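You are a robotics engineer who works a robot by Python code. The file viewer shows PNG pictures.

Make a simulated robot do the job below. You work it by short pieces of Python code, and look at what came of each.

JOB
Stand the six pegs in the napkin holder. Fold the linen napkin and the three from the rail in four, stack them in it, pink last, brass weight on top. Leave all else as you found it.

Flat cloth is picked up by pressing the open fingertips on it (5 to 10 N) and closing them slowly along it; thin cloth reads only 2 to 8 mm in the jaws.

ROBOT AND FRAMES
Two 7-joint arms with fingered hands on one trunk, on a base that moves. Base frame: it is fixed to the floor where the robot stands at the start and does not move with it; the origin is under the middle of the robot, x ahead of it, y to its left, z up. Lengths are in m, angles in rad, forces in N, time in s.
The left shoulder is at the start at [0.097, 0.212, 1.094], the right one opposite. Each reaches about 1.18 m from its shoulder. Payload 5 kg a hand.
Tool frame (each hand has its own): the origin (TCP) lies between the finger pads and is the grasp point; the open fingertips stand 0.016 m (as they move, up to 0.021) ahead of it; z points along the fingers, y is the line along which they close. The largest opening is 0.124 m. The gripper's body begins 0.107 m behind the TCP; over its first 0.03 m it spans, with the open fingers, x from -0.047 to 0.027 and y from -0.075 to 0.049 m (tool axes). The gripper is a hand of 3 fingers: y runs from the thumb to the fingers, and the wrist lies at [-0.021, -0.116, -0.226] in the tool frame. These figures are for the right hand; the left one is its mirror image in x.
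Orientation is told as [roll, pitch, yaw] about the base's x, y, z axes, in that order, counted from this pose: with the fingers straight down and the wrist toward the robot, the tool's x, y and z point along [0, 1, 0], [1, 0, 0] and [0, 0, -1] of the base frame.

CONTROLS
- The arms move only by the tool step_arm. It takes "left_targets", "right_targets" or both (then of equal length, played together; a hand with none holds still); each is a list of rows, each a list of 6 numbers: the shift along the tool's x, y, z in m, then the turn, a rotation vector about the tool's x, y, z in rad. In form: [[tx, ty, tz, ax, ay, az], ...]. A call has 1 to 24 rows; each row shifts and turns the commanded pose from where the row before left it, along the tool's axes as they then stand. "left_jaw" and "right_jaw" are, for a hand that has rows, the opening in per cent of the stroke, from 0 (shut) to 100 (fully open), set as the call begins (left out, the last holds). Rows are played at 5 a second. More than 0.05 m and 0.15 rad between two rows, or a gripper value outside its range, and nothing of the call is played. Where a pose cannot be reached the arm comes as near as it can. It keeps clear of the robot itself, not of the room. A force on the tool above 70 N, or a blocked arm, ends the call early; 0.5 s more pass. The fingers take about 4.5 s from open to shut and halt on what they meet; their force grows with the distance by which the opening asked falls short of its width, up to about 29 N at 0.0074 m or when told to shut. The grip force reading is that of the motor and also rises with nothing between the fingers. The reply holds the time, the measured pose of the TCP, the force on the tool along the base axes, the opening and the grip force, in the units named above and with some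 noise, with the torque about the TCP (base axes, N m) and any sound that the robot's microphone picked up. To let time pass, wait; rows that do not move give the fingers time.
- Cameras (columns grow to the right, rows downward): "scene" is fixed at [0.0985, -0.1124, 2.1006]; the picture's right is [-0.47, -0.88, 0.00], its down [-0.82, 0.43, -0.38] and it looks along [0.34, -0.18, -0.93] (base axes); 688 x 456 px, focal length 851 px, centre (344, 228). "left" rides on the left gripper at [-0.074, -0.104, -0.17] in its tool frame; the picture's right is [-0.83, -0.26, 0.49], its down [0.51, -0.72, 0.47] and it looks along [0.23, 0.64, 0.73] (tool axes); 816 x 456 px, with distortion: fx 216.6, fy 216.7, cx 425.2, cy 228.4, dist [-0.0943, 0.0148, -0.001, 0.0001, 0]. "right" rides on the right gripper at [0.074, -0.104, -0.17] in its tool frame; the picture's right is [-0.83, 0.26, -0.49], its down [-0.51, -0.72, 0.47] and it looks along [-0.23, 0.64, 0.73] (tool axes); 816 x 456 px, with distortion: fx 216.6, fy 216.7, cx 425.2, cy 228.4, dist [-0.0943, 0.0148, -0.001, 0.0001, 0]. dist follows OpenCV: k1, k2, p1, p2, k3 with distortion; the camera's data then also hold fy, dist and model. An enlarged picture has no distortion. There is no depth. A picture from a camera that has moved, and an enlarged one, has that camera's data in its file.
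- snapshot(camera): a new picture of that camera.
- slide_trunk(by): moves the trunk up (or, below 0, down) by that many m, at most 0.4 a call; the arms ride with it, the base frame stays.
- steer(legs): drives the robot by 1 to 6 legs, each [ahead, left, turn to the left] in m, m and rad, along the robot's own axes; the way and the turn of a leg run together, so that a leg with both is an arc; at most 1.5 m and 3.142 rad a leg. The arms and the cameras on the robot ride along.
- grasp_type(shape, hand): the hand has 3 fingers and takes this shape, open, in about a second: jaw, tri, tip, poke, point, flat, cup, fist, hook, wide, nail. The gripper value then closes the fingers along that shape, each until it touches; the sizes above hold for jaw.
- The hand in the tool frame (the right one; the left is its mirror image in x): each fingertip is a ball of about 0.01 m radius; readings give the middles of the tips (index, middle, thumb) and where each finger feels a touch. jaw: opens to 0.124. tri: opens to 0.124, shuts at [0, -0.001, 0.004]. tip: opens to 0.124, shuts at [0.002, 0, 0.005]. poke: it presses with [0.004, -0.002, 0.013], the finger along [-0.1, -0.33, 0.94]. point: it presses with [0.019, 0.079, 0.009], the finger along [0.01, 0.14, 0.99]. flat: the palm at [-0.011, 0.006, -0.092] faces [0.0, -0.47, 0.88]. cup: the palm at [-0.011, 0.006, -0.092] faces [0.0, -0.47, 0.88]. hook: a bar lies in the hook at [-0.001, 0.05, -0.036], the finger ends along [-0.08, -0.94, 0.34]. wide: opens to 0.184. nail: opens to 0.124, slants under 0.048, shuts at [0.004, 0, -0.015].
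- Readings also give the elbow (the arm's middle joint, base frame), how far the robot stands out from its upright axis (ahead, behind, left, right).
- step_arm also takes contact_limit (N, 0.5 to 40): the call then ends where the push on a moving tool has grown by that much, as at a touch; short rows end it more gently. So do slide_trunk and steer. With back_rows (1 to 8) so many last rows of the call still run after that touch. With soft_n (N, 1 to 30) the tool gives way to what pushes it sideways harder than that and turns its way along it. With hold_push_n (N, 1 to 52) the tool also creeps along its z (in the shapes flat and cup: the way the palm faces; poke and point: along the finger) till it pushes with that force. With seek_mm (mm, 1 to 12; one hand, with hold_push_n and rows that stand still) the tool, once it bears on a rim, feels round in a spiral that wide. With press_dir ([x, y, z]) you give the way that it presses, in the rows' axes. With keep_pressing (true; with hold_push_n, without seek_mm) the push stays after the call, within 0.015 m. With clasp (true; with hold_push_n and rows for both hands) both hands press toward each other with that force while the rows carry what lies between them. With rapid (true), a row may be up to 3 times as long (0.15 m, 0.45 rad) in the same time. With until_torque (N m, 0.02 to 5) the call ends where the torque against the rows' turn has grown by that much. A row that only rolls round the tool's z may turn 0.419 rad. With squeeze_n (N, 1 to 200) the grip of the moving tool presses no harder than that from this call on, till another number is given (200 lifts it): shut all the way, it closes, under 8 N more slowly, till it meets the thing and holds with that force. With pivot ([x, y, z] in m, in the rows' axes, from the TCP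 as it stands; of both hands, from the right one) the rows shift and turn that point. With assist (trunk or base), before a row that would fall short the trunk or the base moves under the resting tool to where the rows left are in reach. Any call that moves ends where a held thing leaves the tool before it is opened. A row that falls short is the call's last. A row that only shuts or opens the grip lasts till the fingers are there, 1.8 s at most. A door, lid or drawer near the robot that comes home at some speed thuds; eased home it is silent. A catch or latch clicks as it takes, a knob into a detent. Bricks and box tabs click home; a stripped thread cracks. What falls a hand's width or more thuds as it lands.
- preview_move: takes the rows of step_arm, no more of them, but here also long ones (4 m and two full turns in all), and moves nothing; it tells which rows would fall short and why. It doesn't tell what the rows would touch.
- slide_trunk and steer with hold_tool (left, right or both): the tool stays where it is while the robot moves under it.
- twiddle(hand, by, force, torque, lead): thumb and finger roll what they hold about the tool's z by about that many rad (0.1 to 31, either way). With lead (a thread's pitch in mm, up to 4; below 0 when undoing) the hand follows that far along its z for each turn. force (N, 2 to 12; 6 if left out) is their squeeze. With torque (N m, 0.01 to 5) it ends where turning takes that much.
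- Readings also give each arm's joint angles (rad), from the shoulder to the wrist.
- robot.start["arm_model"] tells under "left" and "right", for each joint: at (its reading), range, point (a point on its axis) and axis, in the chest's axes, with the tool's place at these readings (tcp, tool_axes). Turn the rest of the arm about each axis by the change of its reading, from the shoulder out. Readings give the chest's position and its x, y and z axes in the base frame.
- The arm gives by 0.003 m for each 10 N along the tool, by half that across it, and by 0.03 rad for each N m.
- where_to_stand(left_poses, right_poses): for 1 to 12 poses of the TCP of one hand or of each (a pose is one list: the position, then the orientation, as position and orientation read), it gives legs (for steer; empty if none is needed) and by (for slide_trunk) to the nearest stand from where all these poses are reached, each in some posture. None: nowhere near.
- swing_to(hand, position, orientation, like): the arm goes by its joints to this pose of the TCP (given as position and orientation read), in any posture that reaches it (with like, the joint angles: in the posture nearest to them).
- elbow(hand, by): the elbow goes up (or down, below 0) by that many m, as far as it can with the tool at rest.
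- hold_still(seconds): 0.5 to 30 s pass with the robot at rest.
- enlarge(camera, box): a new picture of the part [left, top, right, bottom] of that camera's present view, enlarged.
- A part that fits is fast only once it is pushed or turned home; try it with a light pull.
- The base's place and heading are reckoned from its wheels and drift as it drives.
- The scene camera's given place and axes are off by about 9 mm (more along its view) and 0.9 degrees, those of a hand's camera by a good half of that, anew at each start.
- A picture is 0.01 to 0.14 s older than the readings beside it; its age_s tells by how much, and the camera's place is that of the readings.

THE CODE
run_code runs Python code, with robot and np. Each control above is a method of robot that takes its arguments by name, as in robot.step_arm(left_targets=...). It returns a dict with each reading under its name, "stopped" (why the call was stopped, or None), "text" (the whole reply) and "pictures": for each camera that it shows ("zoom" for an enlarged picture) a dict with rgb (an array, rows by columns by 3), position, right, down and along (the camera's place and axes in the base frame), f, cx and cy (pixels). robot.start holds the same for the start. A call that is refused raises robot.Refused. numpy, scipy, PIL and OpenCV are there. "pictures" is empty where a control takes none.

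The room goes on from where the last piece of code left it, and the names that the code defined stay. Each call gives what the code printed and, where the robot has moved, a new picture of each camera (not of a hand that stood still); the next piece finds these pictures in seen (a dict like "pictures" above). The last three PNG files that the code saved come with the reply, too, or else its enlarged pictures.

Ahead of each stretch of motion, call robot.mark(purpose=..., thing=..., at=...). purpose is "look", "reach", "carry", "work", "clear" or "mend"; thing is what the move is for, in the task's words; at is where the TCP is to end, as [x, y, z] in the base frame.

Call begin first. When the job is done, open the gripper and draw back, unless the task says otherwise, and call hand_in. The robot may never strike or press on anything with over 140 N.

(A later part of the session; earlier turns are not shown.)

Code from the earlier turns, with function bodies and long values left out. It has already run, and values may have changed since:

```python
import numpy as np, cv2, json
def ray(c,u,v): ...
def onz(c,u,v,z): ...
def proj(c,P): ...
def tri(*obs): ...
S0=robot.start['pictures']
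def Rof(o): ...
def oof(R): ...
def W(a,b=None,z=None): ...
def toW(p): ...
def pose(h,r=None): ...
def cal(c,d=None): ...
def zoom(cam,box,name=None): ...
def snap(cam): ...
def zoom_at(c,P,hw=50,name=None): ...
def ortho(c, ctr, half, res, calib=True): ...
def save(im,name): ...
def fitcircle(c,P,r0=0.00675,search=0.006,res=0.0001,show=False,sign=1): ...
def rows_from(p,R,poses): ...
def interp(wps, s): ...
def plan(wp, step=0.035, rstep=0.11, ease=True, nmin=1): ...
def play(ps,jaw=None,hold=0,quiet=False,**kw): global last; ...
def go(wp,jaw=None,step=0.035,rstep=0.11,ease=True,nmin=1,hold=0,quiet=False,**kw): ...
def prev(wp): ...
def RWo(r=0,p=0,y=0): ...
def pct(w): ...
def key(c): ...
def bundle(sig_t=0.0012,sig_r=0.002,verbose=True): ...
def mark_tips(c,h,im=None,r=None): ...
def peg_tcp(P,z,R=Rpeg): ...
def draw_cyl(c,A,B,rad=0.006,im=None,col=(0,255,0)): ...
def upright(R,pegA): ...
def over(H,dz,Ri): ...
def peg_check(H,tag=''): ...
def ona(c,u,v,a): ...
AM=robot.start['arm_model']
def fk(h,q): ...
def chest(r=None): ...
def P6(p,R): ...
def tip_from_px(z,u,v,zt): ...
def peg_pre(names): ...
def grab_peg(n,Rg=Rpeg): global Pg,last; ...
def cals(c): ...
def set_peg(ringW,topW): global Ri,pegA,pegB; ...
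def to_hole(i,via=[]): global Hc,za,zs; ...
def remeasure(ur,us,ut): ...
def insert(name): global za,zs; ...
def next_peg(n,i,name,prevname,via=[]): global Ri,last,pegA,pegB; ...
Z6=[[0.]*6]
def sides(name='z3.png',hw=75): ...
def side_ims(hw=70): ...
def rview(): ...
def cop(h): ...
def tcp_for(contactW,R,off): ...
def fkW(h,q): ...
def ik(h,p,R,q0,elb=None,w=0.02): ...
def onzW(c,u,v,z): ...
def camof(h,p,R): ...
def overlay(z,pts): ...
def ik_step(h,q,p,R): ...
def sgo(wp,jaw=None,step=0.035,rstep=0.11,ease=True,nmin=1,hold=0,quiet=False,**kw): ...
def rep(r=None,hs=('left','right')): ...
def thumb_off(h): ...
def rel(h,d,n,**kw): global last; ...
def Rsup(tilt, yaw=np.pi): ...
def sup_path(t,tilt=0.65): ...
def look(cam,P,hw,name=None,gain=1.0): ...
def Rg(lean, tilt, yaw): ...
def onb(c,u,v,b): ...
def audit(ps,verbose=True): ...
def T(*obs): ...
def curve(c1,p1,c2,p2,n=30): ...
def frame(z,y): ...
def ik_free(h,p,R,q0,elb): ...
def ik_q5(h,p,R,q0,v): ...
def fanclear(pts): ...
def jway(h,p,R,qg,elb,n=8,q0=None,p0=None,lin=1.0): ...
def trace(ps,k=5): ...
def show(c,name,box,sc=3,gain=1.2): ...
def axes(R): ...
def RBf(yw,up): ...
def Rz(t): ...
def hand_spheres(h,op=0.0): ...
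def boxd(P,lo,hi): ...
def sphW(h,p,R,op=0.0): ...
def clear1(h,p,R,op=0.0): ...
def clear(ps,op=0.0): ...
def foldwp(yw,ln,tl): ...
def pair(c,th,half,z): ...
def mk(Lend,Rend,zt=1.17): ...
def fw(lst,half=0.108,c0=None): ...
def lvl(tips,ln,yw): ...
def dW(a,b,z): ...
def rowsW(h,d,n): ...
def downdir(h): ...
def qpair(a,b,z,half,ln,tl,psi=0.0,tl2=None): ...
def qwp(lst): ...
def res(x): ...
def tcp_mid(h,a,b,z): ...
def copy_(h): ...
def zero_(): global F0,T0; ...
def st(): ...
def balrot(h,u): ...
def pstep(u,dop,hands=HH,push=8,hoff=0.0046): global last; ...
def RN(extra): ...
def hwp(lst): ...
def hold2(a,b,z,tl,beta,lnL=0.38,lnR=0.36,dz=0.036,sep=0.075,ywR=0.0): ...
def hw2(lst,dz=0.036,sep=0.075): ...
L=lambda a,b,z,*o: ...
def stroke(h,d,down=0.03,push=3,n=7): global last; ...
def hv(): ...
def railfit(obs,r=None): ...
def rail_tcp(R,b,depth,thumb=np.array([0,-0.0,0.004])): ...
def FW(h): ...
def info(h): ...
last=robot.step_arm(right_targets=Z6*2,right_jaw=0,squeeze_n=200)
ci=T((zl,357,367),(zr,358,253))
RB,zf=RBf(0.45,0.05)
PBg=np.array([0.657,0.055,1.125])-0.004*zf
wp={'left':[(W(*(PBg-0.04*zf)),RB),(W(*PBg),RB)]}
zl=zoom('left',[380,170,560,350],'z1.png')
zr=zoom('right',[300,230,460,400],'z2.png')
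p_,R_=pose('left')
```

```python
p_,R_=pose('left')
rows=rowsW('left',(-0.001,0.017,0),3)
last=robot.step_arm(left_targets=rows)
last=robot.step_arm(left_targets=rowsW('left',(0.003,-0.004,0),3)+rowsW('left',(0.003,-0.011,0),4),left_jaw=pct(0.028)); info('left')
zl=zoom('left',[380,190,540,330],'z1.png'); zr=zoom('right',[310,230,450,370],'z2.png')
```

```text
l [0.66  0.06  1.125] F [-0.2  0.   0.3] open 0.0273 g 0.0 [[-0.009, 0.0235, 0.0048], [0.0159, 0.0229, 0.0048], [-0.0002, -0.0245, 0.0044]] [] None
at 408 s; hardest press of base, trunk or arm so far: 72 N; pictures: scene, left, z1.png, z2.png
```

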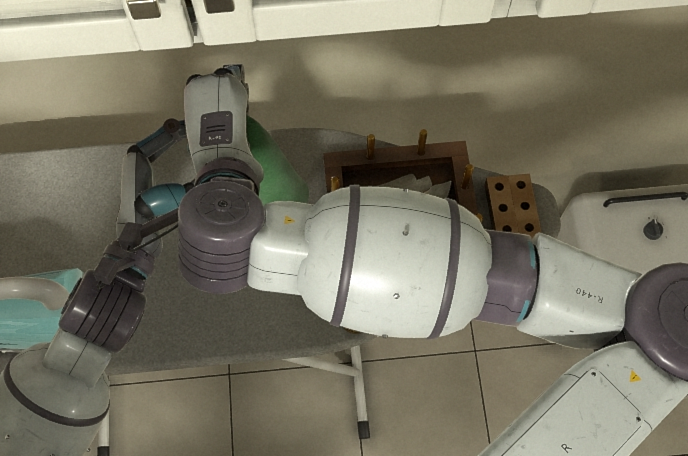

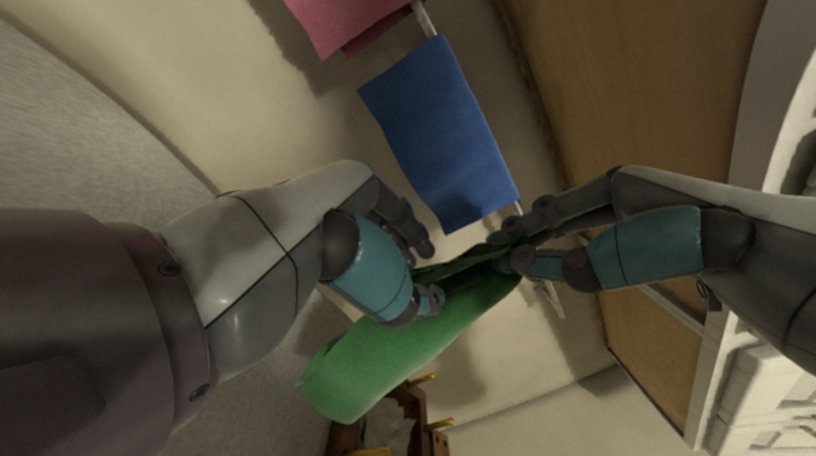

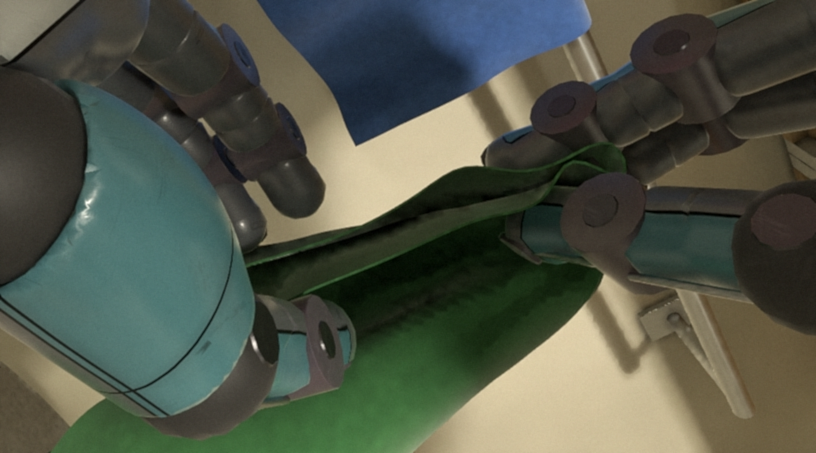

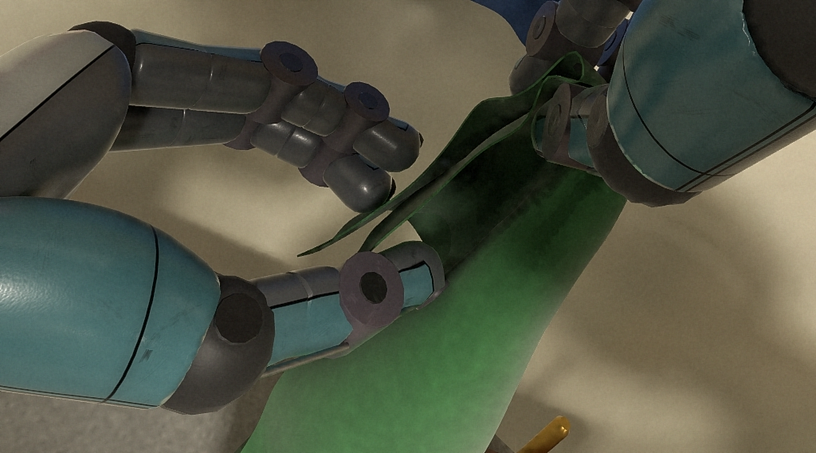

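```python
last=robot.step_arm(left_targets=Z6*8,left_jaw=0); info('left')
zl=zoom('left',[380,190,540,330],'z1.png'); zr=zoom('right',[310,230,450,370],'z2.png')
def hw3(lst):
    return {'left':[(W(*l),Rg(*lo)) for l,lo,r_,ro in lst],'right':[(W(*r_),Rg(*ro)) for l,lo,r_,ro in lst]}
wp=hw3([((0.645,0.088,1.14),(-1.15,0.15,0.1),(0.645,0.03,1.192),(0.25,0.45,0)),((0.63,0.10,1.17),(-0.65,0.15,0.0),(0.63,0.02,1.185),(0.55,0.35,0)),((0.62,0.10,1.18),(-0.3,0.15,0.0),(0.62,0.015,1.18),(0.8,0.25,0))])
print([round(np.linalg.norm(a[0]-b[0]),3) for a,b in zip(wp['left'],wp['right'])],np.linalg.norm(pose('left')[0]-pose('right')[0]))
ps=plan(wp); audit(ps); clear(ps)
```

```text
l [0.661 0.06  1.125] F [-0.3 -0.2  0.8] open 0.0 g 28.9 [[-0.0088, 0.0081, 0.0056], [0.0173, 0.0014, 0.0042], [0.0008, -0.0076, 0.0043]] [] None
[np.float64(0.078), np.float64(0.081), np.float64(0.085)] 0.07479732615541822
audit left fan 0.698 cab 0.052 limit 0.30 elbow end [0.47 0.6  1.22] q [ 1.45  0.46 -1.19  2.19  0.63 -1.63  1.55]
audit right fan 0.035 cab 0.056 limit 0.10 elbow end [ 0.16 -0.47  1.32] q [ 1.36  1.41 -1.28  2.26  0.97 -0.38  1.36]
clear left peg 0.198@0 wall 0.239@0 wt 0.292@0 iron 0.071@0 board 0.167@0 rail 0.152@6 cab 0.043@14 back 0.245@5 n 15
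clear right peg 0.216@14 wall 0.267@14 wt 0.296@14 iron 0.309@0 board 0.281@14 rail 0.151@0 cab 0.030@0 back 0.259@0 n 15
hands apart 0.038@8
at 411 s; hardest press of base, trunk or arm so far: 72 N; pictures: scene, left, z1.png, z2.png
```

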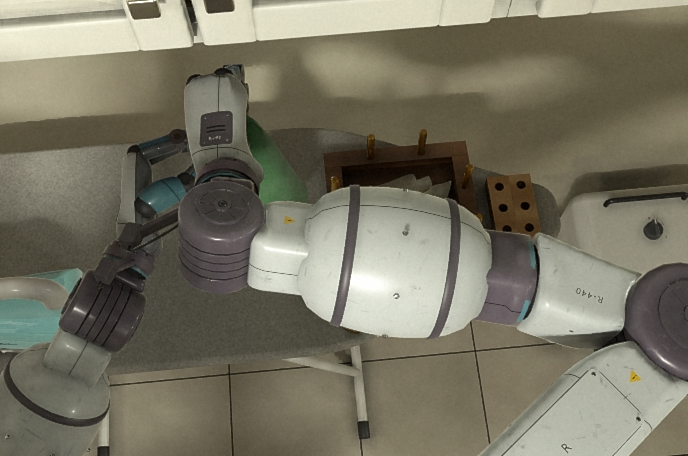

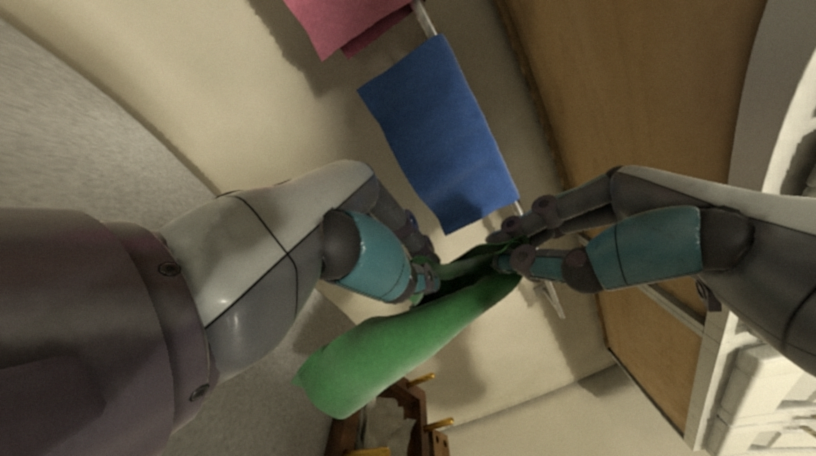

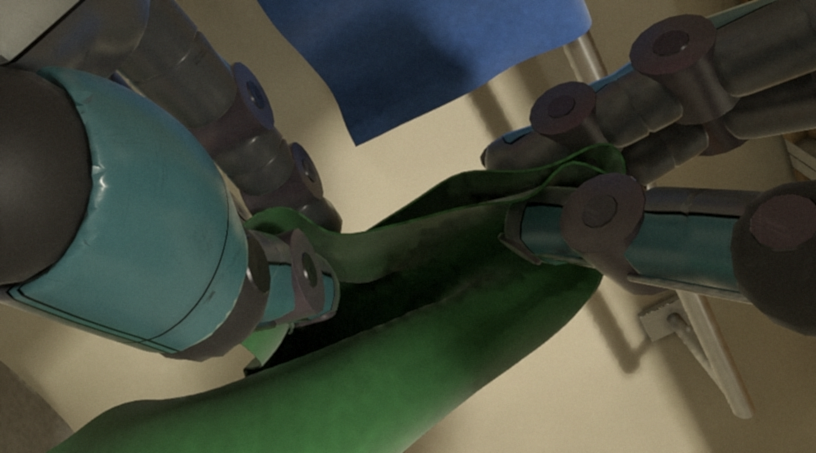

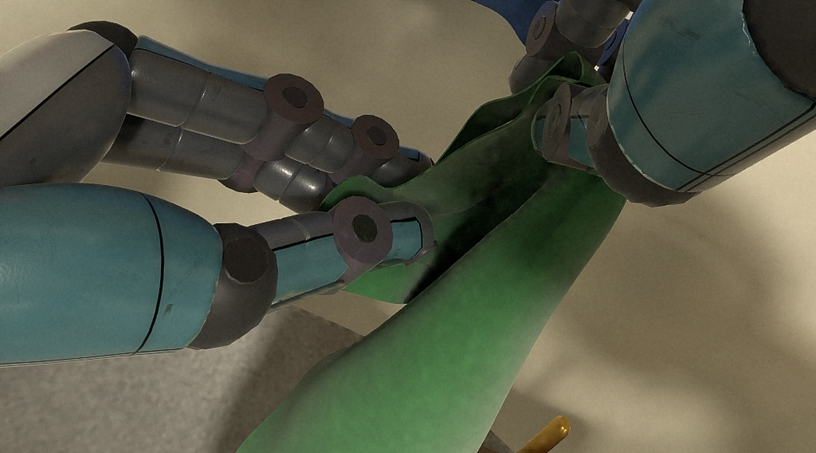

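```python
import inspect
st()
```

```text
   r [0.655 0.04  1.197] [-0.3 -0.2 -0.9] [-0.076 -0.071] open 0.0000 g 29.1 |   l [0.661 0.06  1.125] [-0.3 -0.2  0.8] [0.007 0.169] open 0.0000 g 28.9 |None
at 411 s; hardest press of base, trunk or arm so far: 72 N; pictures: none, as the robot has not moved
```

```python
robot.mark(purpose='work',thing='green napkin',at=W(0.62,0.015,1.18).tolist())
sgo(wp,nmin=10,hold=2); st()
for c in ['left','right']:
    s=snap(c); save(np.clip(cv2.resize(s['rgb'],None,fx=1.6,fy=1.6,interpolation=cv2.INTER_CUBIC)*1.3,0,255).astype(np.uint8),'z1.png' if c=='left' else 'z2.png')
look('scene',W(0.62,0.05,1.08),110,'z3.png',1.4)
```

```text
audit left fan 0.698 cab 0.052 limit 0.30 elbow end [0.47 0.6  1.22] q [ 1.45  0.46 -1.19  2.19  0.63 -1.63  1.55]
audit right fan 0.035 cab 0.056 limit 0.10 elbow end [ 0.16 -0.47  1.32] q [ 1.36  1.41 -1.28  2.26  0.97 -0.38  1.36]
l W [0.62  0.098 1.181] rpy [-0.304 -0.145 -0.007] F [-0.2 -7.4  0.2] Tb -0.08 open 0.0 g 28.3 elb [0.47 0.6  1.22] t 414.5
r W [0.62  0.018 1.18 ] rpy [ 0.806 -0.248 -0.004] F [-0.4  7.5 -0.4] Tb -0.01 open 0.0 g 29.2 elb [ 0.16 -0.47  1.32] t 414.5
   r [0.62  0.018 1.18 ] [-0.9  7.1 -0.2] [-0.172  0.786] open 0.0000 g 29.2 |   l [0.62  0.099 1.181] [-0.3 -7.6  0.3] [0.21  0.408] open 0.0000 g 28.3 |None
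at 415 s; hardest press of base, trunk or arm so far: 72 N; pictures: scene, right, left, z1.png, z2.png, z3.png
```

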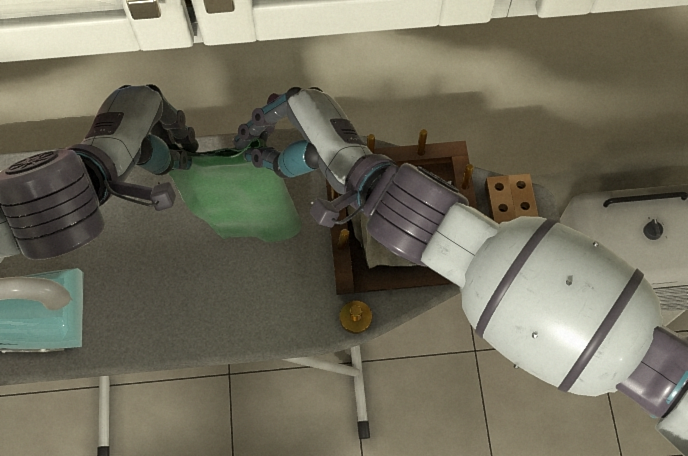

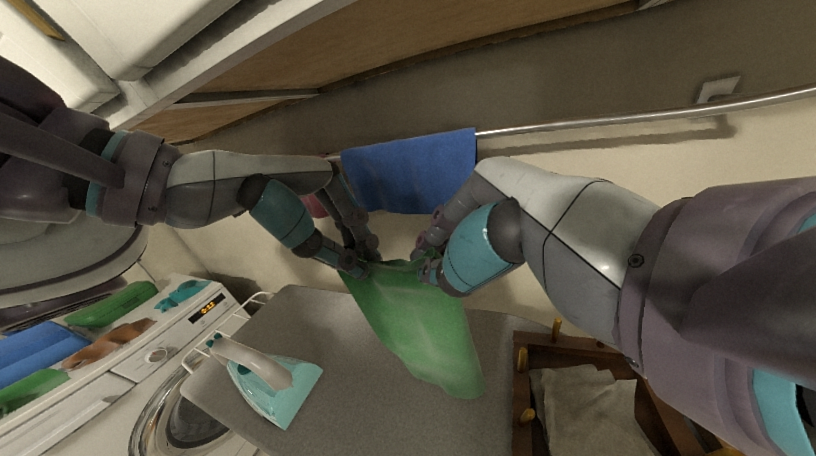

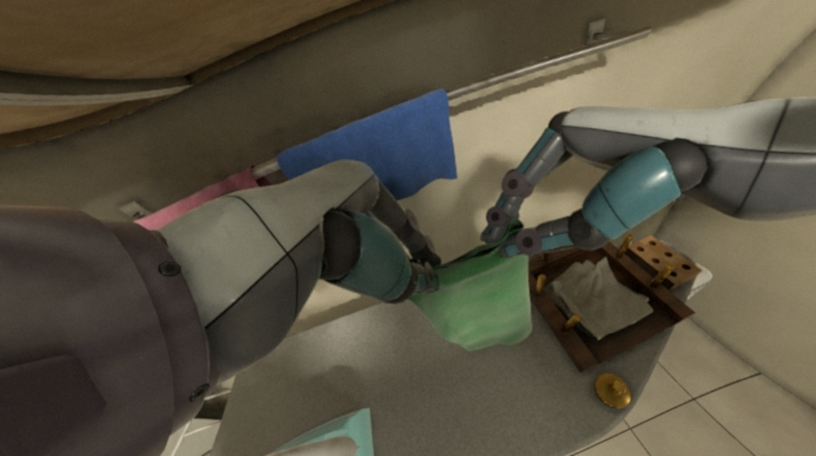

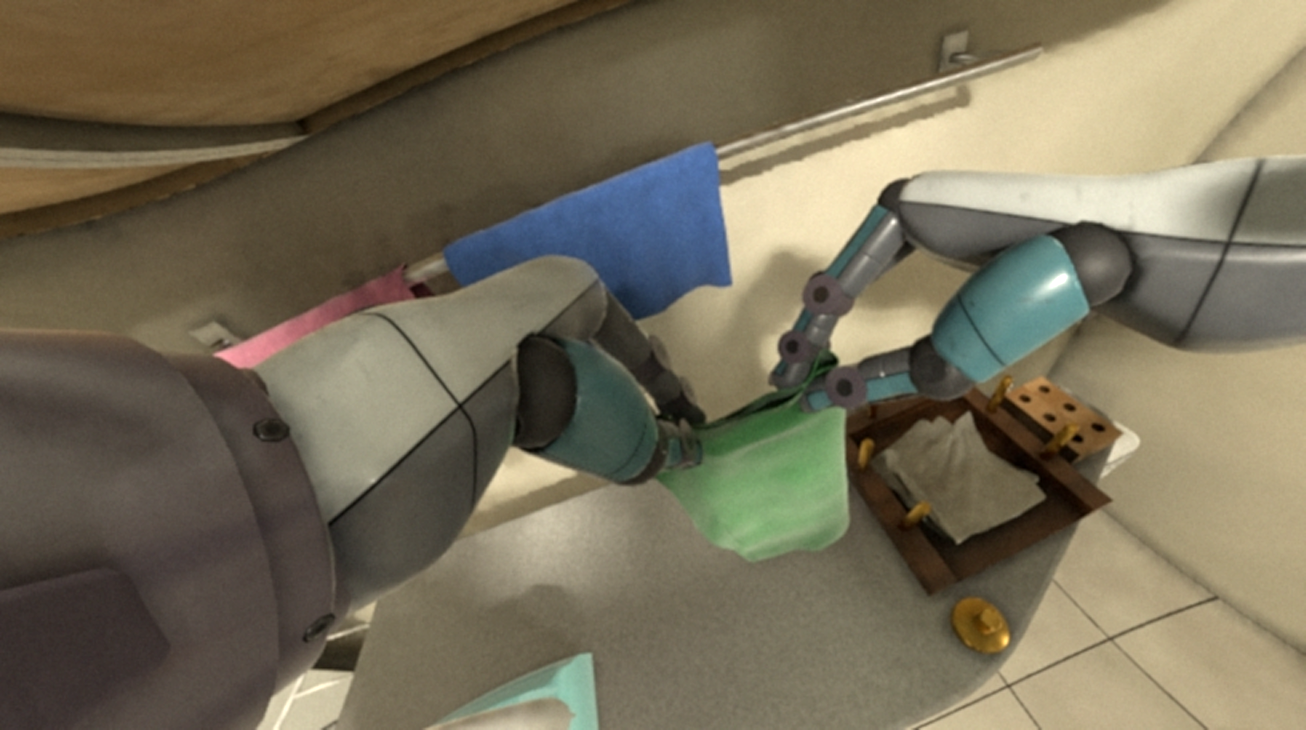

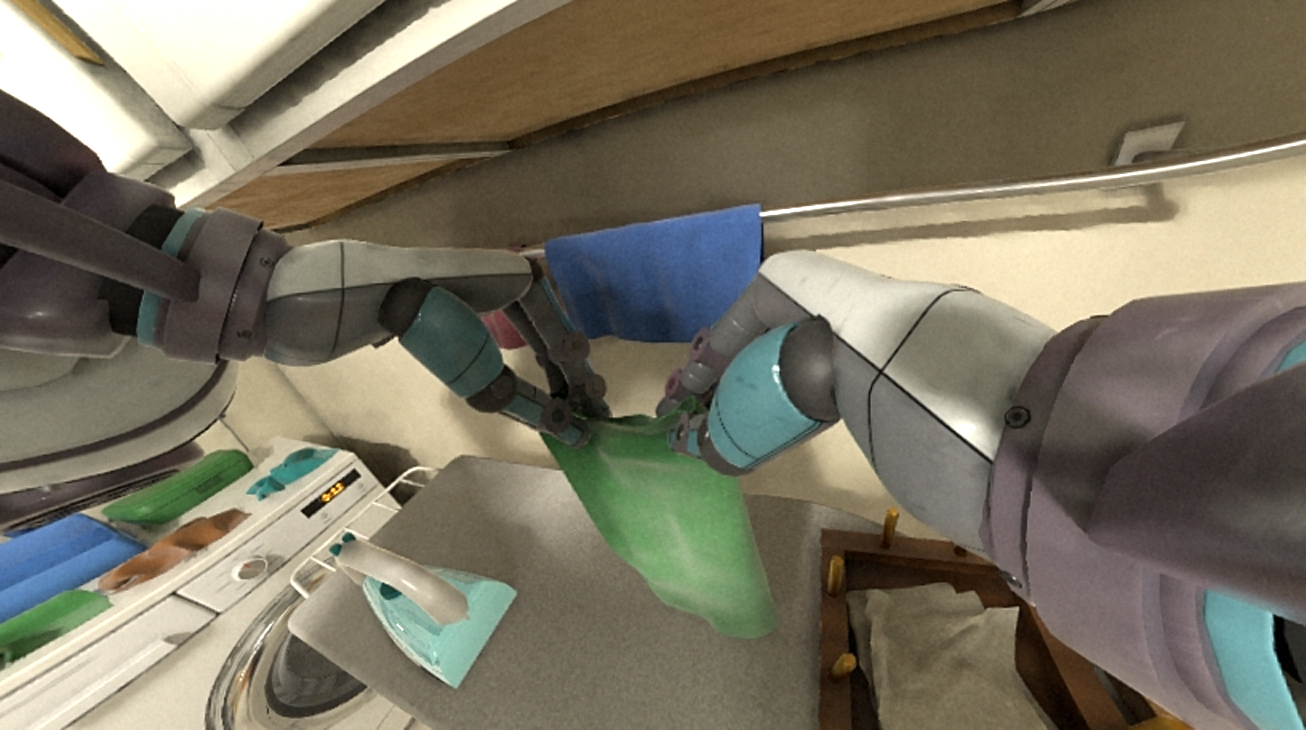

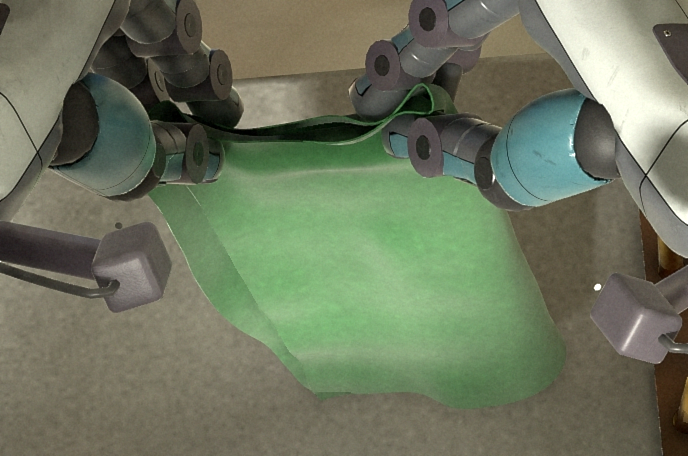

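```python
zl=look('left',W(0.60,0.05,1.04),75,'z1.png',1.3)
zr=look('right',W(0.60,0.05,1.04),100,'z2.png',1.3)
zs=look('scene',W(0.62,0.05,1.08),90,'z3.png',1.4)
print(zl['rgb'].shape,zr['rgb'].shape,zs['rgb'].shape)
```

```text
(453, 816, 3) (453, 816, 3) (456, 688, 3)
at 415 s; hardest press of base, trunk or arm so far: 72 N; pictures: z1.png, z2.png, z3.png
```

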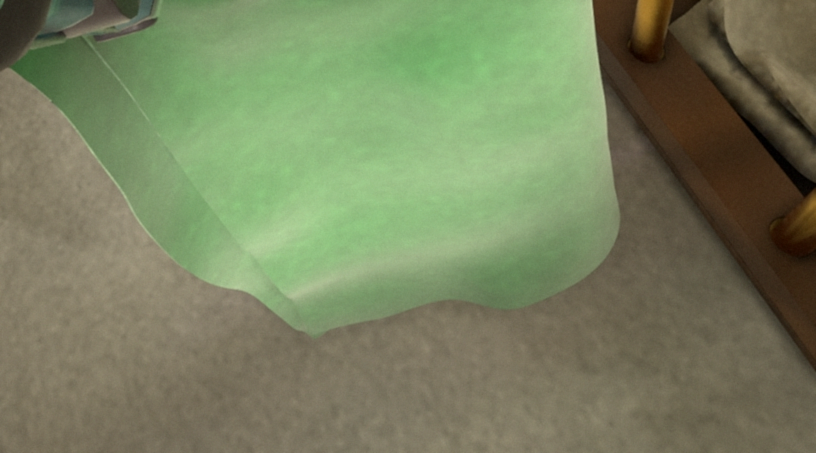

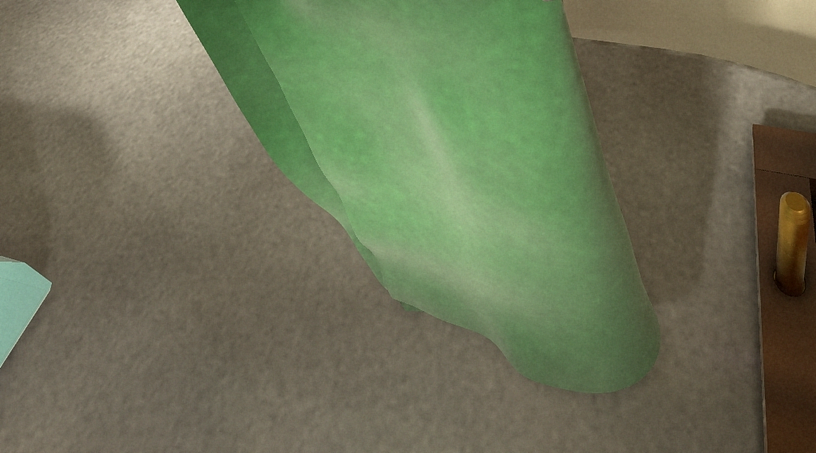

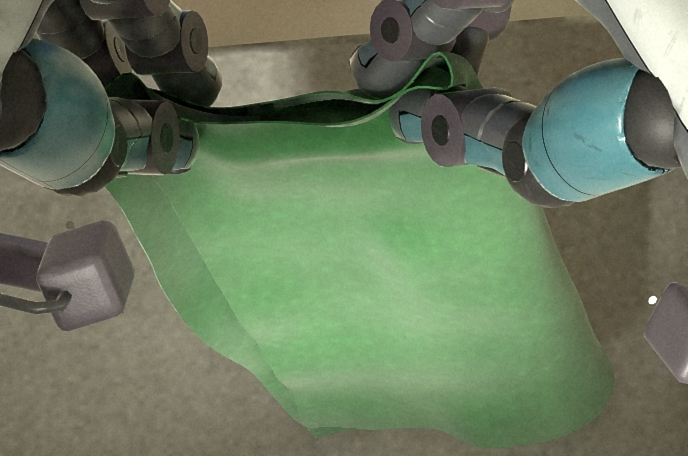

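```python
print('corner back',T((zl,314,336),(zr,410,311),(zs,319,437)))
print('corner front',T((zl,303,331),(zr,394,298),(zs,309,427)))
print('notch',T((zl,450,299),(zr,493,337),(zs,425,428)))
pl=[(380,318),(450,299),(515,308),(560,293),(600,266),(619,220),(610,150),(600,60)]
pr=[(394,298),(440,320),(493,337),(520,372),(560,390),(600,393),(640,383),(660,345),(652,300),(620,215),(590,110),(563,0)]
print(curve(zl,pl,zr,pr).round(3))
ps_=[(309,427),(370,429),(425,428),(470,442),(510,446),(560,440),(598,415),(614,380),(605,350),(575,280),(545,210)]
print(curve(zl,pl,zs,ps_).round(3))
pl2=[(20,75),(70,120),(130,205),(175,262),(240,290),(290,323)]
pr2=[(177,0),(225,85),(272,163),(305,195),(342,228),(375,275),(394,298)]
print(curve(zl,pl2,zr,pr2).round(3))
pl3=[(95,48),(150,120),(200,195),(250,255),(295,308)]
pr3=[(240,5),(280,85),(315,160),(345,210),(368,250),(385,285)]
print(curve(zl,pl3,zr,pr3).round(3))
```

```text
corner back (array([0.612, 0.082, 0.915]), [0.0014, 0.0013, 0.0025])
corner front (array([0.609, 0.084, 0.934]), [0.002, 0.0015, 0.0033])
notch (array([0.601, 0.035, 0.942]), [0.0009, 0.0013, 0.002])
[[ 0.606  0.058  0.933  0.   ]
 [ 0.598  0.036  0.956  0.   ]
 [ 0.589  0.018  0.957  0.   ]
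 [ 0.565  0.022  1.052  0.   ]
 [ 0.594 -0.015  0.949  0.   ]
 [ 0.605 -0.029  0.948  0.   ]
 [ 0.617 -0.032  0.975  0.   ]
 [ 0.616 -0.022  1.044  0.   ]]
[[ 0.61   0.058  0.919  0.   ]
 [ 0.62   0.027  0.877  0.   ]
 [ 0.594  0.015  0.935  0.   ]
 [ 0.595 -0.003  0.929  0.   ]
 [ 0.598 -0.019  0.931  0.   ]
 [ 0.608 -0.033  0.935  0.   ]
 [ 0.619 -0.033  0.969  0.   ]
 [ 0.62  -0.025  1.035  0.   ]]
[[0.617 0.127 1.129 0.007]
 [0.604 0.116 1.138 0.001]
 [0.602 0.113 1.096 0.   ]
 [0.602 0.111 1.053 0.   ]
 [0.606 0.099 1.005 0.   ]
 [0.607 0.088 0.958 0.   ]]
[[0.625 0.109 1.118 0.006]
 [0.613 0.101 1.11  0.   ]
 [0.612 0.098 1.065 0.   ]
 [0.608 0.092 1.023 0.   ]
 [0.606 0.085 0.973 0.   ]]
at 415 s; hardest press of base, trunk or arm so far: 72 N; pictures: none, as the robot has not moved
```

```python
def fold_path(ll,tl,lr,tr,bl=-0.147,br=-0.223,a0=0.56,z0=0.897,dzr=-0.006,Lh=0.245):
    P=[]
    def add(a,z,f,bl_=bl,br_=br,t0l=0.15,t0r=0.2):
        P.append(((a,bl_,z),(ll,t0l+(tl-t0l)*f,0),(a,br_,z+dzr*(1-f)),(lr,t0r+(tr-t0r)*f,0)))
    add(0.565,1.19,0,0.02,-0.056)
    add(0.555,1.185,0,-0.11,-0.186)
    add(0.56,z0+Lh+0.012,0)
    add(0.60,z0+Lh-0.02,0)
    add(0.70,z0+0.117,0)
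    add(0.66,z0+0.108,0.3)
    add(0.62,z0+0.078,0.7)
    add(0.585,z0+0.035,1)
    return P
for ll,tl,lr,tr in [(-0.3,0.7,0.8,0.7),(-0.3,0.9,0.8,0.9),(-0.3,0.7,0.65,0.7),(-0.3,0.9,0.95,0.9)]:
    ps=plan(hw3(fold_path(ll,tl,lr,tr)))
    print(ll,tl,lr,tr); audit(ps); clear(ps)
trace(plan(hw3(fold_path(-0.3,0.9,0.8,0.9))),2)
```

```text
-0.3 0.7 0.8 0.7
audit left fan 0.423 cab 0.056 limit 0.21 elbow end [0.45 0.37 1.1 ] q [ 1.25 -0.05 -1.85  1.69 -0.37 -1.57  1.96]
audit right fan 0.012 cab 0.102 limit -1.22 elbow end [ 0.11 -0.47  1.29] q [ 0.82  1.45 -1.43  1.7   4.08 -0.78 -2.31]
clear left peg 0.015@19 wall 0.029@19 wt 0.031@19 iron 0.255@0 board 0.035@19 rail 0.136@13 cab 0.040@1 back 0.201@13 n 20
clear right peg 0.004@19 wall 0.016@19 wt 0.116@19 iron 0.327@0 board 0.036@19 rail 0.164@13 cab 0.083@1 back 0.200@13 n 20
hands apart 0.035@3
-0.3 0.9 0.8 0.9
audit left fan 0.418 cab 0.056 limit 0.21 elbow end [0.45 0.35 1.1 ] q [ 1.24 -0.07 -1.94  1.62 -0.57 -1.63  2.  ]
audit right fan 0.008 cab 0.102 limit -1.25 elbow end [ 0.12 -0.47  1.26] q [ 0.75  1.4  -1.4   1.64  4.11 -0.98 -2.46]
clear left peg 0.015@21 wall 0.021@21 wt 0.012@21 iron 0.255@0 board 0.033@21 rail 0.137@13 cab 0.040@1 back 0.205@13 n 22
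clear right peg 0.006@21 wall 0.004@21 wt 0.116@21 iron 0.327@0 board 0.005@21 rail 0.164@13 cab 0.083@1 back 0.203@13 n 22
hands apart 0.035@3
-0.3 0.7 0.65 0.7
audit left fan 0.423 cab 0.056 limit 0.21 elbow end [0.45 0.37 1.1 ] q [ 1.25 -0.05 -1.85  1.69 -0.37 -1.57  1.96]
audit right fan 0.008 cab 0.095 limit -1.34 elbow end [ 0.08 -0.48  1.28] q [ 0.21  1.47 -0.77  1.81  4.2  -0.62 -2.54]
clear left peg 0.015@19 wall 0.029@19 wt 0.031@19 iron 0.255@0 board 0.035@19 rail 0.136@13 cab 0.040@1 back 0.201@13 n 20
clear right peg 0.011@19 wall 0.022@19 wt 0.115@19 iron 0.327@0 board 0.036@19 rail 0.156@13 cab 0.073@2 back 0.201@13 n 20
hands apart 0.035@15
-0.3 0.9 0.95 0.9
audit left fan 0.418 cab 0.056 limit 0.21 elbow end [0.45 0.35 1.1 ] q [ 1.24 -0.07 -1.94  1.62 -0.57 -1.63  2.  ]
audit right fan 0.012 cab 0.104 limit -1.16 elbow end [ 0.14 -0.46  1.25] q [ 0.94  1.35 -1.6   1.53  4.02 -1.12 -2.28]
clear left peg 0.015@21 wall 0.021@21 wt 0.012@21 iron 0.255@0 board 0.033@21 rail 0.137@13 cab 0.040@1 back 0.205@13 n 22
clear right peg -0.002@21 wall -0.002@21 wt 0.117@21 iron 0.327@0 board -0.020@21 rail 0.174@13 cab 0.086@0 back 0.201@13 n 22
hands apart 0.036@3
l [0.61 0.08 1.18] [ 1.45  0.43 -1.19  2.19  0.63 -1.65  1.56] [[0.47, 0.59, 1.22], [0.47, 0.17, 1.37]]
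l [0.57 0.03 1.19] [ 1.47  0.29 -1.23  2.19  0.59 -1.77  1.65] [[0.5, 0.53, 1.22], [0.43, 0.12, 1.38]]
l [ 0.56 -0.04  1.19] [ 1.49  0.14 -1.27  2.1   0.56 -1.8   1.69] [[0.51, 0.46, 1.23], [0.41, 0.05, 1.38]]
l [ 0.56 -0.1   1.19] [ 1.5   0.01 -1.31  1.97  0.52 -1.8   1.71] [[0.51, 0.39, 1.23], [0.41, -0.02, 1.37]]
l [ 0.57 -0.15  1.15] [ 1.48 -0.06 -1.37  1.85  0.47 -1.72  1.72] [[0.5, 0.36, 1.22], [0.42, -0.06, 1.34]]
l [ 0.62 -0.15  1.1 ] [ 1.44 -0.03 -1.4   1.75  0.43 -1.58  1.68] [[0.5, 0.37, 1.2], [0.47, -0.06, 1.29]]
l [ 0.67 -0.15  1.05] [ 1.41 -0.02 -1.44  1.63  0.4  -1.45  1.65] [[0.49, 0.38, 1.19], [0.52, -0.06, 1.24]]
l [ 0.69 -0.15  1.01] [ 1.38 -0.01 -1.48  1.57  0.31 -1.36  1.67] [[0.49, 0.38, 1.17], [0.53, -0.06, 1.19]]
l [ 0.65 -0.15  1.  ] [ 1.35 -0.01 -1.61  1.68  0.04 -1.44  1.79] [[0.48, 0.38, 1.15], [0.46, -0.06, 1.14]]
l [ 0.63 -0.15  0.98] [ 1.31 -0.02 -1.74  1.7  -0.24 -1.51  1.89] [[0.47, 0.38, 1.13], [0.41, -0.06, 1.08]]
l [ 0.59 -0.15  0.94] [ 1.25 -0.06 -1.9   1.65 -0.5  -1.61  1.98] [[0.45, 0.36, 1.11], [0.36, -0.06, 0.99]]
l [ 0.59 -0.15  0.93] [ 1.24 -0.07 -1.94  1.62 -0.57 -1.63  2.  ] [[0.45, 0.35, 1.1], [0.35, -0.06, 0.97]]
r [0.61 0.   1.18] [ 1.36  1.45 -1.29  2.28  1.02 -0.37  1.32] [[0.14, -0.47, 1.33], [0.46, -0.17, 1.29]]
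r [ 0.57 -0.05  1.18] [ 1.38  1.6  -1.32  2.3   1.39 -0.31  0.98] [[0.07, -0.48, 1.36], [0.43, -0.22, 1.3]]
r [ 0.56 -0.11  1.18] [ 1.38  1.7  -1.35  2.23  1.95 -0.3   0.4 ] [[0.03, -0.48, 1.38], [0.42, -0.29, 1.3]]
r [ 0.56 -0.18  1.18] [ 1.48  1.77 -1.45  2.13  2.35 -0.39 -0.03] [[-0.0, -0.48, 1.38], [0.41, -0.36, 1.3]]
r [ 0.57 -0.22  1.14] [ 1.55  1.74 -1.59  2.    2.54 -0.43 -0.3 ] [[0.01, -0.48, 1.37], [0.43, -0.4, 1.26]]
r [ 0.62 -0.22  1.09] [ 1.56  1.61 -1.67  1.88  2.65 -0.39 -0.44] [[0.07, -0.48, 1.35], [0.48, -0.4, 1.21]]
r [ 0.67 -0.22  1.04] [ 1.52  1.49 -1.71  1.74  2.84 -0.37 -0.64] [[0.12, -0.48, 1.33], [0.52, -0.4, 1.16]]
r [ 0.69 -0.22  1.01] [ 1.38  1.41 -1.63  1.65  3.1  -0.37 -0.95] [[0.15, -0.47, 1.31], [0.54, -0.4, 1.11]]
r [ 0.65 -0.22  1.  ] [ 1.05  1.47 -1.4   1.72  3.67 -0.43 -1.67] [[0.12, -0.48, 1.31], [0.49, -0.4, 1.07]]
r [ 0.63 -0.22  0.98] [ 0.89  1.47 -1.36  1.72  3.99 -0.64 -2.14] [[0.11, -0.48, 1.3], [0.45, -0.4, 1.02]]
r [ 0.59 -0.22  0.94] [ 0.78  1.42 -1.39  1.66  4.1  -0.91 -2.41] [[0.11, -0.47, 1.27], [0.41, -0.4, 0.95]]
r [ 0.59 -0.22  0.93] [ 0.75  1.4  -1.4   1.64  4.11 -0.98 -2.46] [[0.12, -0.47, 1.26], [0.4, -0.4, 0.93]]
at 415 s; hardest press of base, trunk or arm so far: 72 N; pictures: none, as the robot has not moved
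```

```python
print(np.array(AM['right']['range']).round(2).tolist()); print(np.array(AM['left']['range']).round(2).tolist())
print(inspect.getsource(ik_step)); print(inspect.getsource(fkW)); 
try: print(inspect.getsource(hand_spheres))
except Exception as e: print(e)
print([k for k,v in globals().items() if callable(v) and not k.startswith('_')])
```

```text
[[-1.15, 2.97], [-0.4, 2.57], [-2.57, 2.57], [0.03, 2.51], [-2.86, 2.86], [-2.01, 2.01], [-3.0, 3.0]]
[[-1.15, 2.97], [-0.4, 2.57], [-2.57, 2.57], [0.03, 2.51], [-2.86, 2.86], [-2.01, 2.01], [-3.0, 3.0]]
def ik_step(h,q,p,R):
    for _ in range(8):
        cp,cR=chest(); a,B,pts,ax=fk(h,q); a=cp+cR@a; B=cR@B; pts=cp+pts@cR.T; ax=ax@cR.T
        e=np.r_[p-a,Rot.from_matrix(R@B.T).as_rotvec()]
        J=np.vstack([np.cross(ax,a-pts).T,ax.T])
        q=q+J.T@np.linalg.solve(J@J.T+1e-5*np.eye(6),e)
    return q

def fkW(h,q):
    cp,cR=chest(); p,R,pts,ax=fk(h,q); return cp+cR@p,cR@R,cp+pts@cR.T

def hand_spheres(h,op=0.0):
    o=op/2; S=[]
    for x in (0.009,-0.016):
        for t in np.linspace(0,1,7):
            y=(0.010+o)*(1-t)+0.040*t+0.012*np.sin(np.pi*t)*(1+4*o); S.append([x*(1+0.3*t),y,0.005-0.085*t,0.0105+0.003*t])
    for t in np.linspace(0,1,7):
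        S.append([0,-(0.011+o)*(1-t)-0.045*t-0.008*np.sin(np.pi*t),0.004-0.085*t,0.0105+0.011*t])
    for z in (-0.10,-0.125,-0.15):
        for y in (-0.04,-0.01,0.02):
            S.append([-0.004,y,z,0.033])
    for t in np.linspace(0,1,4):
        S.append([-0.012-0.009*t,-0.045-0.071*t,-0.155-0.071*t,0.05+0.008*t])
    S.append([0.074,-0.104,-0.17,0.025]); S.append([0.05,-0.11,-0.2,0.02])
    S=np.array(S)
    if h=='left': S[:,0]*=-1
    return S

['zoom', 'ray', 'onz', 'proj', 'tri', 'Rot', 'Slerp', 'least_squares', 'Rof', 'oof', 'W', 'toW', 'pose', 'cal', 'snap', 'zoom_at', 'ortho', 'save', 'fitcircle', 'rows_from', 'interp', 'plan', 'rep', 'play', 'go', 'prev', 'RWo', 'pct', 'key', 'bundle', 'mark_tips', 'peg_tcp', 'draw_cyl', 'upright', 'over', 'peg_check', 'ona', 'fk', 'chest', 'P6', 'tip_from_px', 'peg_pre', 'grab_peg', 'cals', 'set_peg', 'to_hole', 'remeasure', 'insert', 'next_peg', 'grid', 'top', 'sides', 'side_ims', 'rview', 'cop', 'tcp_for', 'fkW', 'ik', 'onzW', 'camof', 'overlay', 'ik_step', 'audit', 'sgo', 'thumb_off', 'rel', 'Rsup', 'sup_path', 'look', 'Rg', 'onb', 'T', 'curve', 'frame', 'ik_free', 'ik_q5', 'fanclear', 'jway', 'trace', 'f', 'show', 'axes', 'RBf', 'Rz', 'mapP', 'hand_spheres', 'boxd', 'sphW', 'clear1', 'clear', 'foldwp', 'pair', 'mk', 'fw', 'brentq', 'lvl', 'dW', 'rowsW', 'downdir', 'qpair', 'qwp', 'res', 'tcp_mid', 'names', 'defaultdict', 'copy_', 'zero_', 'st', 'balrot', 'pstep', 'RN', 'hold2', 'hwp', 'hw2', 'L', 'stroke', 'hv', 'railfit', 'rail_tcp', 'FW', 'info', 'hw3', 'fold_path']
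at 415 s; hardest press of base, trunk or arm so far: 72 N; pictures: none, as the robot has not moved
```

```python
def jac(h,q):
    cp,cR=chest(); a,B,pts,ax=fk(h,q); a=cp+cR@a; pts=cp+pts@cR.T; ax=ax@cR.T
    return np.vstack([np.cross(ax,a-pts).T,ax.T])
def null_to(h,q,p,R,ztar,maxit=400,log=None):
    q=np.array(q,float); lo,hi=np.array(AM[h]['range']).T; nprev=None
    z=toW(fkW(h,q)[2])[3][2]; sg=np.sign(ztar-z)
    for i in range(maxit):
        n=np.linalg.svd(jac(h,q))[2][-1]
        if nprev is None:
            if sg*(toW(fkW(h,q+0.01*n)[2])[3][2]-z)<0: n=-n
        elif n@nprev<0: n=-n
        nprev=n; q2=ik_step(h,q+0.03*n,p,R); z2=toW(fkW(h,q2)[2])[3][2]
        if (q2<lo+0.03).any() or (q2>hi-0.03).any() or sg*(z2-z)<-1e-4: break
        q,z=q2,z2
        if log is not None: log.append(q)
        if sg*(ztar-z)<=0: break
    return q
def armchk(h,q):
    pts=toW(fkW(h,q)[2]); lo,hi=np.array(AM[h]['range']).T
    S=[(pts[3]+(pts[5]-pts[3])*t,r) for t,r in zip(np.linspace(0,1,7),[.085,.08,.085,.085,.075,.055,.058])]
    fan=min(np.linalg.norm(np.maximum([c[0]-0.17,c[1]+0.56,c[2]-1.24],0))-r for c,r in S)
    brd=min(float(boxd(c[None],[0.435,-0.45,0.84],[0.803,0.75,0.905])[0])-r for c,r in S)
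    cab=min(np.linalg.norm(np.maximum([0.598-c[0],1.396-c[2]],0))-r for c,r in S)
    return fan,brd,cab,min((q-lo).min(),(hi-q).min()),abs(q[5])
def simpath(h,q,pp,show_=0):
    M=[]; 
    for i,(p,R) in enumerate(pp):
        q0=q; q=ik_step(h,q,p,R); M.append(armchk(h,q)+(-np.abs(q-q0).max(),))
        if show_ and (i%show_==0 or i==len(pp)-1): print('  ',h[0],toW(p).round(2),q.round(2),toW(fkW(h,q)[2])[[3,5]].round(2).tolist())
    m=np.min(M,0)
    return q,'fan %.3f board %.3f cab %.3f lim %.2f |q6| %.2f dq %.2f'%tuple(m)+' elb '+str(toW(fkW(h,q)[2])[3].round(2))+' q '+str(q.round(2))
qr=np.array(last['right_joint angles'])
for zt in [1.32,1.2,1.1,1.0,0.95]:
    lg=[]; q1=null_to('right',qr,*pose('right'),zt,log=lg) if zt<1.3 else qr
    print('elbow',toW(fkW('right',q1)[2])[3].round(2),q1.round(2),'fan on way',min([armchk('right',q)[0] for q in lg] or [9]))
    for lr,tr in [(0.8,0.7),(0.65,0.7),(0.8,0.45),(0.65,0.4),(0.8,0.2)]:
        ps=plan(hw3(fold_path(-0.3,0.7,lr,tr)))
        print('   ',lr,tr,simpath('right',q1,ps['right'])[1])
```

```text
elbow [ 0.16 -0.47  1.32] [ 1.35  1.4  -1.28  2.26  0.96 -0.38  1.38] fan on way 9
    0.8 0.7 fan 0.012 board 0.010 cab 0.113 lim -1.22 |q6| 0.29 dq -0.40 elb [ 0.11 -0.47  1.29] q [ 0.82  1.45 -1.43  1.7   4.08 -0.78 -2.31]
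    0.65 0.7 fan 0.008 board 0.034 cab 0.111 lim -1.34 |q6| 0.19 dq -0.67 elb [ 0.08 -0.48  1.28] q [ 0.21  1.47 -0.77  1.81  4.2  -0.62 -2.54]
    0.8 0.45 fan 0.017 board 0.047 cab 0.113 lim -1.06 |q6| 0.29 dq -0.31 elb [ 0.1  -0.48  1.31] q [ 0.97  1.5  -1.5   1.76  3.92 -0.54 -1.99]
    0.65 0.4 fan 0.022 board 0.079 cab 0.111 lim -1.17 |q6| 0.19 dq -0.49 elb [ 0.09 -0.48  1.32] q [ 0.61  1.54 -1.1   1.86  4.03 -0.32 -2.16]
    0.8 0.2 fan 0.020 board 0.085 cab 0.113 lim -0.58 |q6| 0.29 dq -0.31 elb [ 0.1  -0.48  1.32] q [ 1.19  1.51 -1.65  1.77  3.44 -0.37 -1.36]
elbow [ 0.15 -0.44  1.19] [ 0.57  1.2  -0.36  2.27  1.11 -0.65  1.07] fan on way 0.014511823563514825
    0.8 0.7 fan 0.010 board 0.010 cab 0.113 lim -0.08 |q6| 0.10 dq -0.29 elb [ 0.18 -0.47  1.34] q [-1.23  1.8   0.45  1.7   1.2   0.97  0.7 ]
    0.65 0.7 fan 0.009 board 0.034 cab 0.111 lim 0.05 |q6| 0.05 dq -0.24 elb [ 0.16 -0.47  1.35] q [-1.1   1.75  0.35  1.81  1.34  0.85  0.47]
    0.8 0.45 fan 0.010 board 0.048 cab 0.113 lim 0.13 |q6| 0.10 dq -0.29 elb [ 0.15 -0.47  1.36] q [-1.02  1.75  0.34  1.76  1.07  0.68  0.96]
    0.65 0.4 fan 0.009 board 0.079 cab 0.111 lim 0.17 |q6| 0.05 dq -0.24 elb [ 0.12 -0.48  1.36] q [-0.8   1.69  0.21  1.86  1.17  0.44  0.78]
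    0.8 0.2 fan 0.010 board 0.085 cab 0.113 lim 0.21 |q6| 0.10 dq -0.29 elb [ 0.17 -0.47  1.39] q [-0.79  1.82  0.13  1.77  0.92  0.51  1.3 ]
elbow [ 0.15 -0.4   1.1 ] [ 0.45  0.97 -0.12  2.27  1.13 -0.87  0.91] fan on way 0.014511823563514825
    0.8 0.7 fan 0.036 board 0.010 cab 0.113 lim 0.21 |q6| 0.79 dq -0.19 elb [-0.01 -0.26  0.95] q [-0.02  0.52  0.42  1.7   2.02 -0.9  -0.84]
    0.65 0.7 fan 0.027 board 0.034 cab 0.111 lim 0.17 |q6| 0.64 dq -0.23 elb [-0.04 -0.27  0.97] q [-0.1   0.56  0.4   1.81  1.93 -0.73 -0.82]
    0.8 0.45 fan 0.036 board 0.048 cab 0.113 lim 0.21 |q6| 0.79 dq -0.15 elb [-0.02 -0.32  1.  ] q [-0.07  0.69  0.34  1.76  1.9  -0.82 -0.5 ]
    0.65 0.4 fan 0.027 board 0.079 cab 0.111 lim 0.17 |q6| 0.66 dq -0.15 elb [-0.03 -0.36  1.04] q [-0.14  0.81  0.29  1.86  1.72 -0.66 -0.32]
    0.8 0.2 fan 0.036 board 0.085 cab 0.113 lim 0.21 |q6| 0.80 dq -0.15 elb [ 0.   -0.37  1.06] q [-0.06  0.87  0.24  1.77  1.79 -0.81 -0.16]
elbow [ 0.17 -0.3   1.  ] [ 0.44  0.66  0.07  2.27  1.09 -1.18  0.74] fan on way 0.014511823563514825
    0.8 0.7 fan 0.112 board 0.010 cab 0.113 lim 0.21 |q6| 1.06 dq -0.18 elb [ 0.02 -0.19  0.92] q [ 0.08  0.36  0.56  1.7   1.81 -1.1  -0.76]
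    0.65 0.7 fan 0.108 board 0.034 cab 0.111 lim 0.17 |q6| 0.93 dq -0.21 elb [-0.01 -0.2   0.92] q [ 0.01  0.38  0.53  1.81  1.72 -0.94 -0.74]
    0.8 0.45 fan 0.112 board 0.048 cab 0.113 lim 0.21 |q6| 1.07 dq -0.12 elb [ 0.01 -0.24  0.94] q [ 0.05  0.47  0.49  1.76  1.66 -1.07 -0.43]
    0.65 0.4 fan 0.108 board 0.079 cab 0.111 lim 0.17 |q6| 0.97 dq -0.11 elb [-0.01 -0.26  0.96] q [-0.    0.53  0.45  1.86  1.5  -0.97 -0.31]
    0.8 0.2 fan 0.112 board 0.085 cab 0.113 lim 0.21 |q6| 1.12 dq -0.09 elb [ 0.02 -0.28  0.97] q [ 0.06  0.59  0.42  1.77  1.54 -1.12 -0.12]
elbow [ 0.19 -0.21  0.95] [ 0.47  0.43  0.18  2.27  1.04 -1.39  0.62] fan on way 0.014511823563514825
    0.8 0.7 fan 0.156 board 0.010 cab 0.113 lim 0.21 |q6| 1.24 dq -0.17 elb [ 0.05 -0.14  0.9 ] q [ 0.17  0.24  0.68  1.7   1.67 -1.25 -0.73]
    0.65 0.7 fan 0.157 board 0.034 cab 0.111 lim 0.17 |q6| 1.11 dq -0.18 elb [ 0.03 -0.14  0.9 ] q [ 0.1   0.24  0.64  1.81  1.59 -1.12 -0.73]
    0.8 0.45 fan 0.156 board 0.048 cab 0.113 lim 0.21 |q6| 1.26 dq -0.11 elb [ 0.05 -0.18  0.91] q [ 0.15  0.32  0.61  1.76  1.52 -1.26 -0.43]
    0.65 0.4 fan 0.157 board 0.079 cab 0.111 lim 0.17 |q6| 1.18 dq -0.10 elb [ 0.03 -0.19  0.92] q [ 0.1   0.36  0.57  1.86  1.37 -1.18 -0.34]
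    0.8 0.2 fan 0.156 board 0.074 cab 0.113 lim 0.21 |q6| 1.33 dq -0.08 elb [ 0.06 -0.22  0.93] q [ 0.16  0.42  0.54  1.77  1.39 -1.33 -0.15]
at 415 s; hardest press of base, trunk or arm so far: 72 N; pictures: none, as the robot has not moved
```

```python
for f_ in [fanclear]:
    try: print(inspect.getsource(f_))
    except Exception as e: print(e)
lg=[]; q1=null_to('right',qr,*pose('right'),1.0,log=lg)
for q in lg[::6]: print(toW(fkW('right',q)[2])[[3,4,5]].round(3).tolist(), round(armchk('right',q)[0],3))
for c in ['left','right','scene']:
    s=snap(c) if c!='scene' else S0['scene']
    print(c,proj(cal(s),W(np.array([[0.06,-0.69,1.01],[0.17,-0.56,1.1],[0.17,-0.56,1.24]]))).round())
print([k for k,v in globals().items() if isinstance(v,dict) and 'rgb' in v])
```

```text
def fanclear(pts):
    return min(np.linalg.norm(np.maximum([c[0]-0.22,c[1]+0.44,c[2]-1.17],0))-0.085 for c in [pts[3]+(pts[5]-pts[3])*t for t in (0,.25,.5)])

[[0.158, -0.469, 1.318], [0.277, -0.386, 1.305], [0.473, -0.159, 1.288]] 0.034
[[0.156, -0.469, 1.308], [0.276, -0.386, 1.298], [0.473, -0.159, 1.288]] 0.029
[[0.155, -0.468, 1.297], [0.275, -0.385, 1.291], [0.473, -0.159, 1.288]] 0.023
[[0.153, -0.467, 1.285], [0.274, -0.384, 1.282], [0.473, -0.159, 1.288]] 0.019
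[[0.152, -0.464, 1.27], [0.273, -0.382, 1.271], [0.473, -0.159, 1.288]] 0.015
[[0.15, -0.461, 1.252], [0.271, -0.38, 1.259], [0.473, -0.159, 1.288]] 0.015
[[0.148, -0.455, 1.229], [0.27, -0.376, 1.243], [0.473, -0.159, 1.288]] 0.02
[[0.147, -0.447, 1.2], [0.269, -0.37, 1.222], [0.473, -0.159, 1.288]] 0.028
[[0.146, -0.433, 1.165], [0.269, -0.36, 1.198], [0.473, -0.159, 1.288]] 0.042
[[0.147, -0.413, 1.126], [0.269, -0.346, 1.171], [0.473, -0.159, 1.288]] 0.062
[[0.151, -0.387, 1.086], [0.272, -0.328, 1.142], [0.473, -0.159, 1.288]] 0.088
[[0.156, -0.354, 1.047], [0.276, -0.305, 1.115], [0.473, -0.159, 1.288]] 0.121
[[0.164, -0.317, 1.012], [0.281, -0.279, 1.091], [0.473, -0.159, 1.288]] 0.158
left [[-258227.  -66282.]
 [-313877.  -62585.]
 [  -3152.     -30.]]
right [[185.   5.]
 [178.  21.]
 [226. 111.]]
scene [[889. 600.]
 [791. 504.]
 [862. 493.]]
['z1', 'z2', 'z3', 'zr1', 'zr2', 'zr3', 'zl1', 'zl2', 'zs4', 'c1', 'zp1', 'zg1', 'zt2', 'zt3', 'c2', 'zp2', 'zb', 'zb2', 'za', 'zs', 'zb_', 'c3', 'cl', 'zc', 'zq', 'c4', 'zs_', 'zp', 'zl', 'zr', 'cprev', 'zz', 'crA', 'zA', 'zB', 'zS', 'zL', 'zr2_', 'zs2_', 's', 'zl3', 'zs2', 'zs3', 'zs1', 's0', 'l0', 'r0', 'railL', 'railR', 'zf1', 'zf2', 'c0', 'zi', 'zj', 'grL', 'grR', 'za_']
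at 415 s; hardest press of base, trunk or arm so far: 72 N; pictures: none, as the robot has not moved
```

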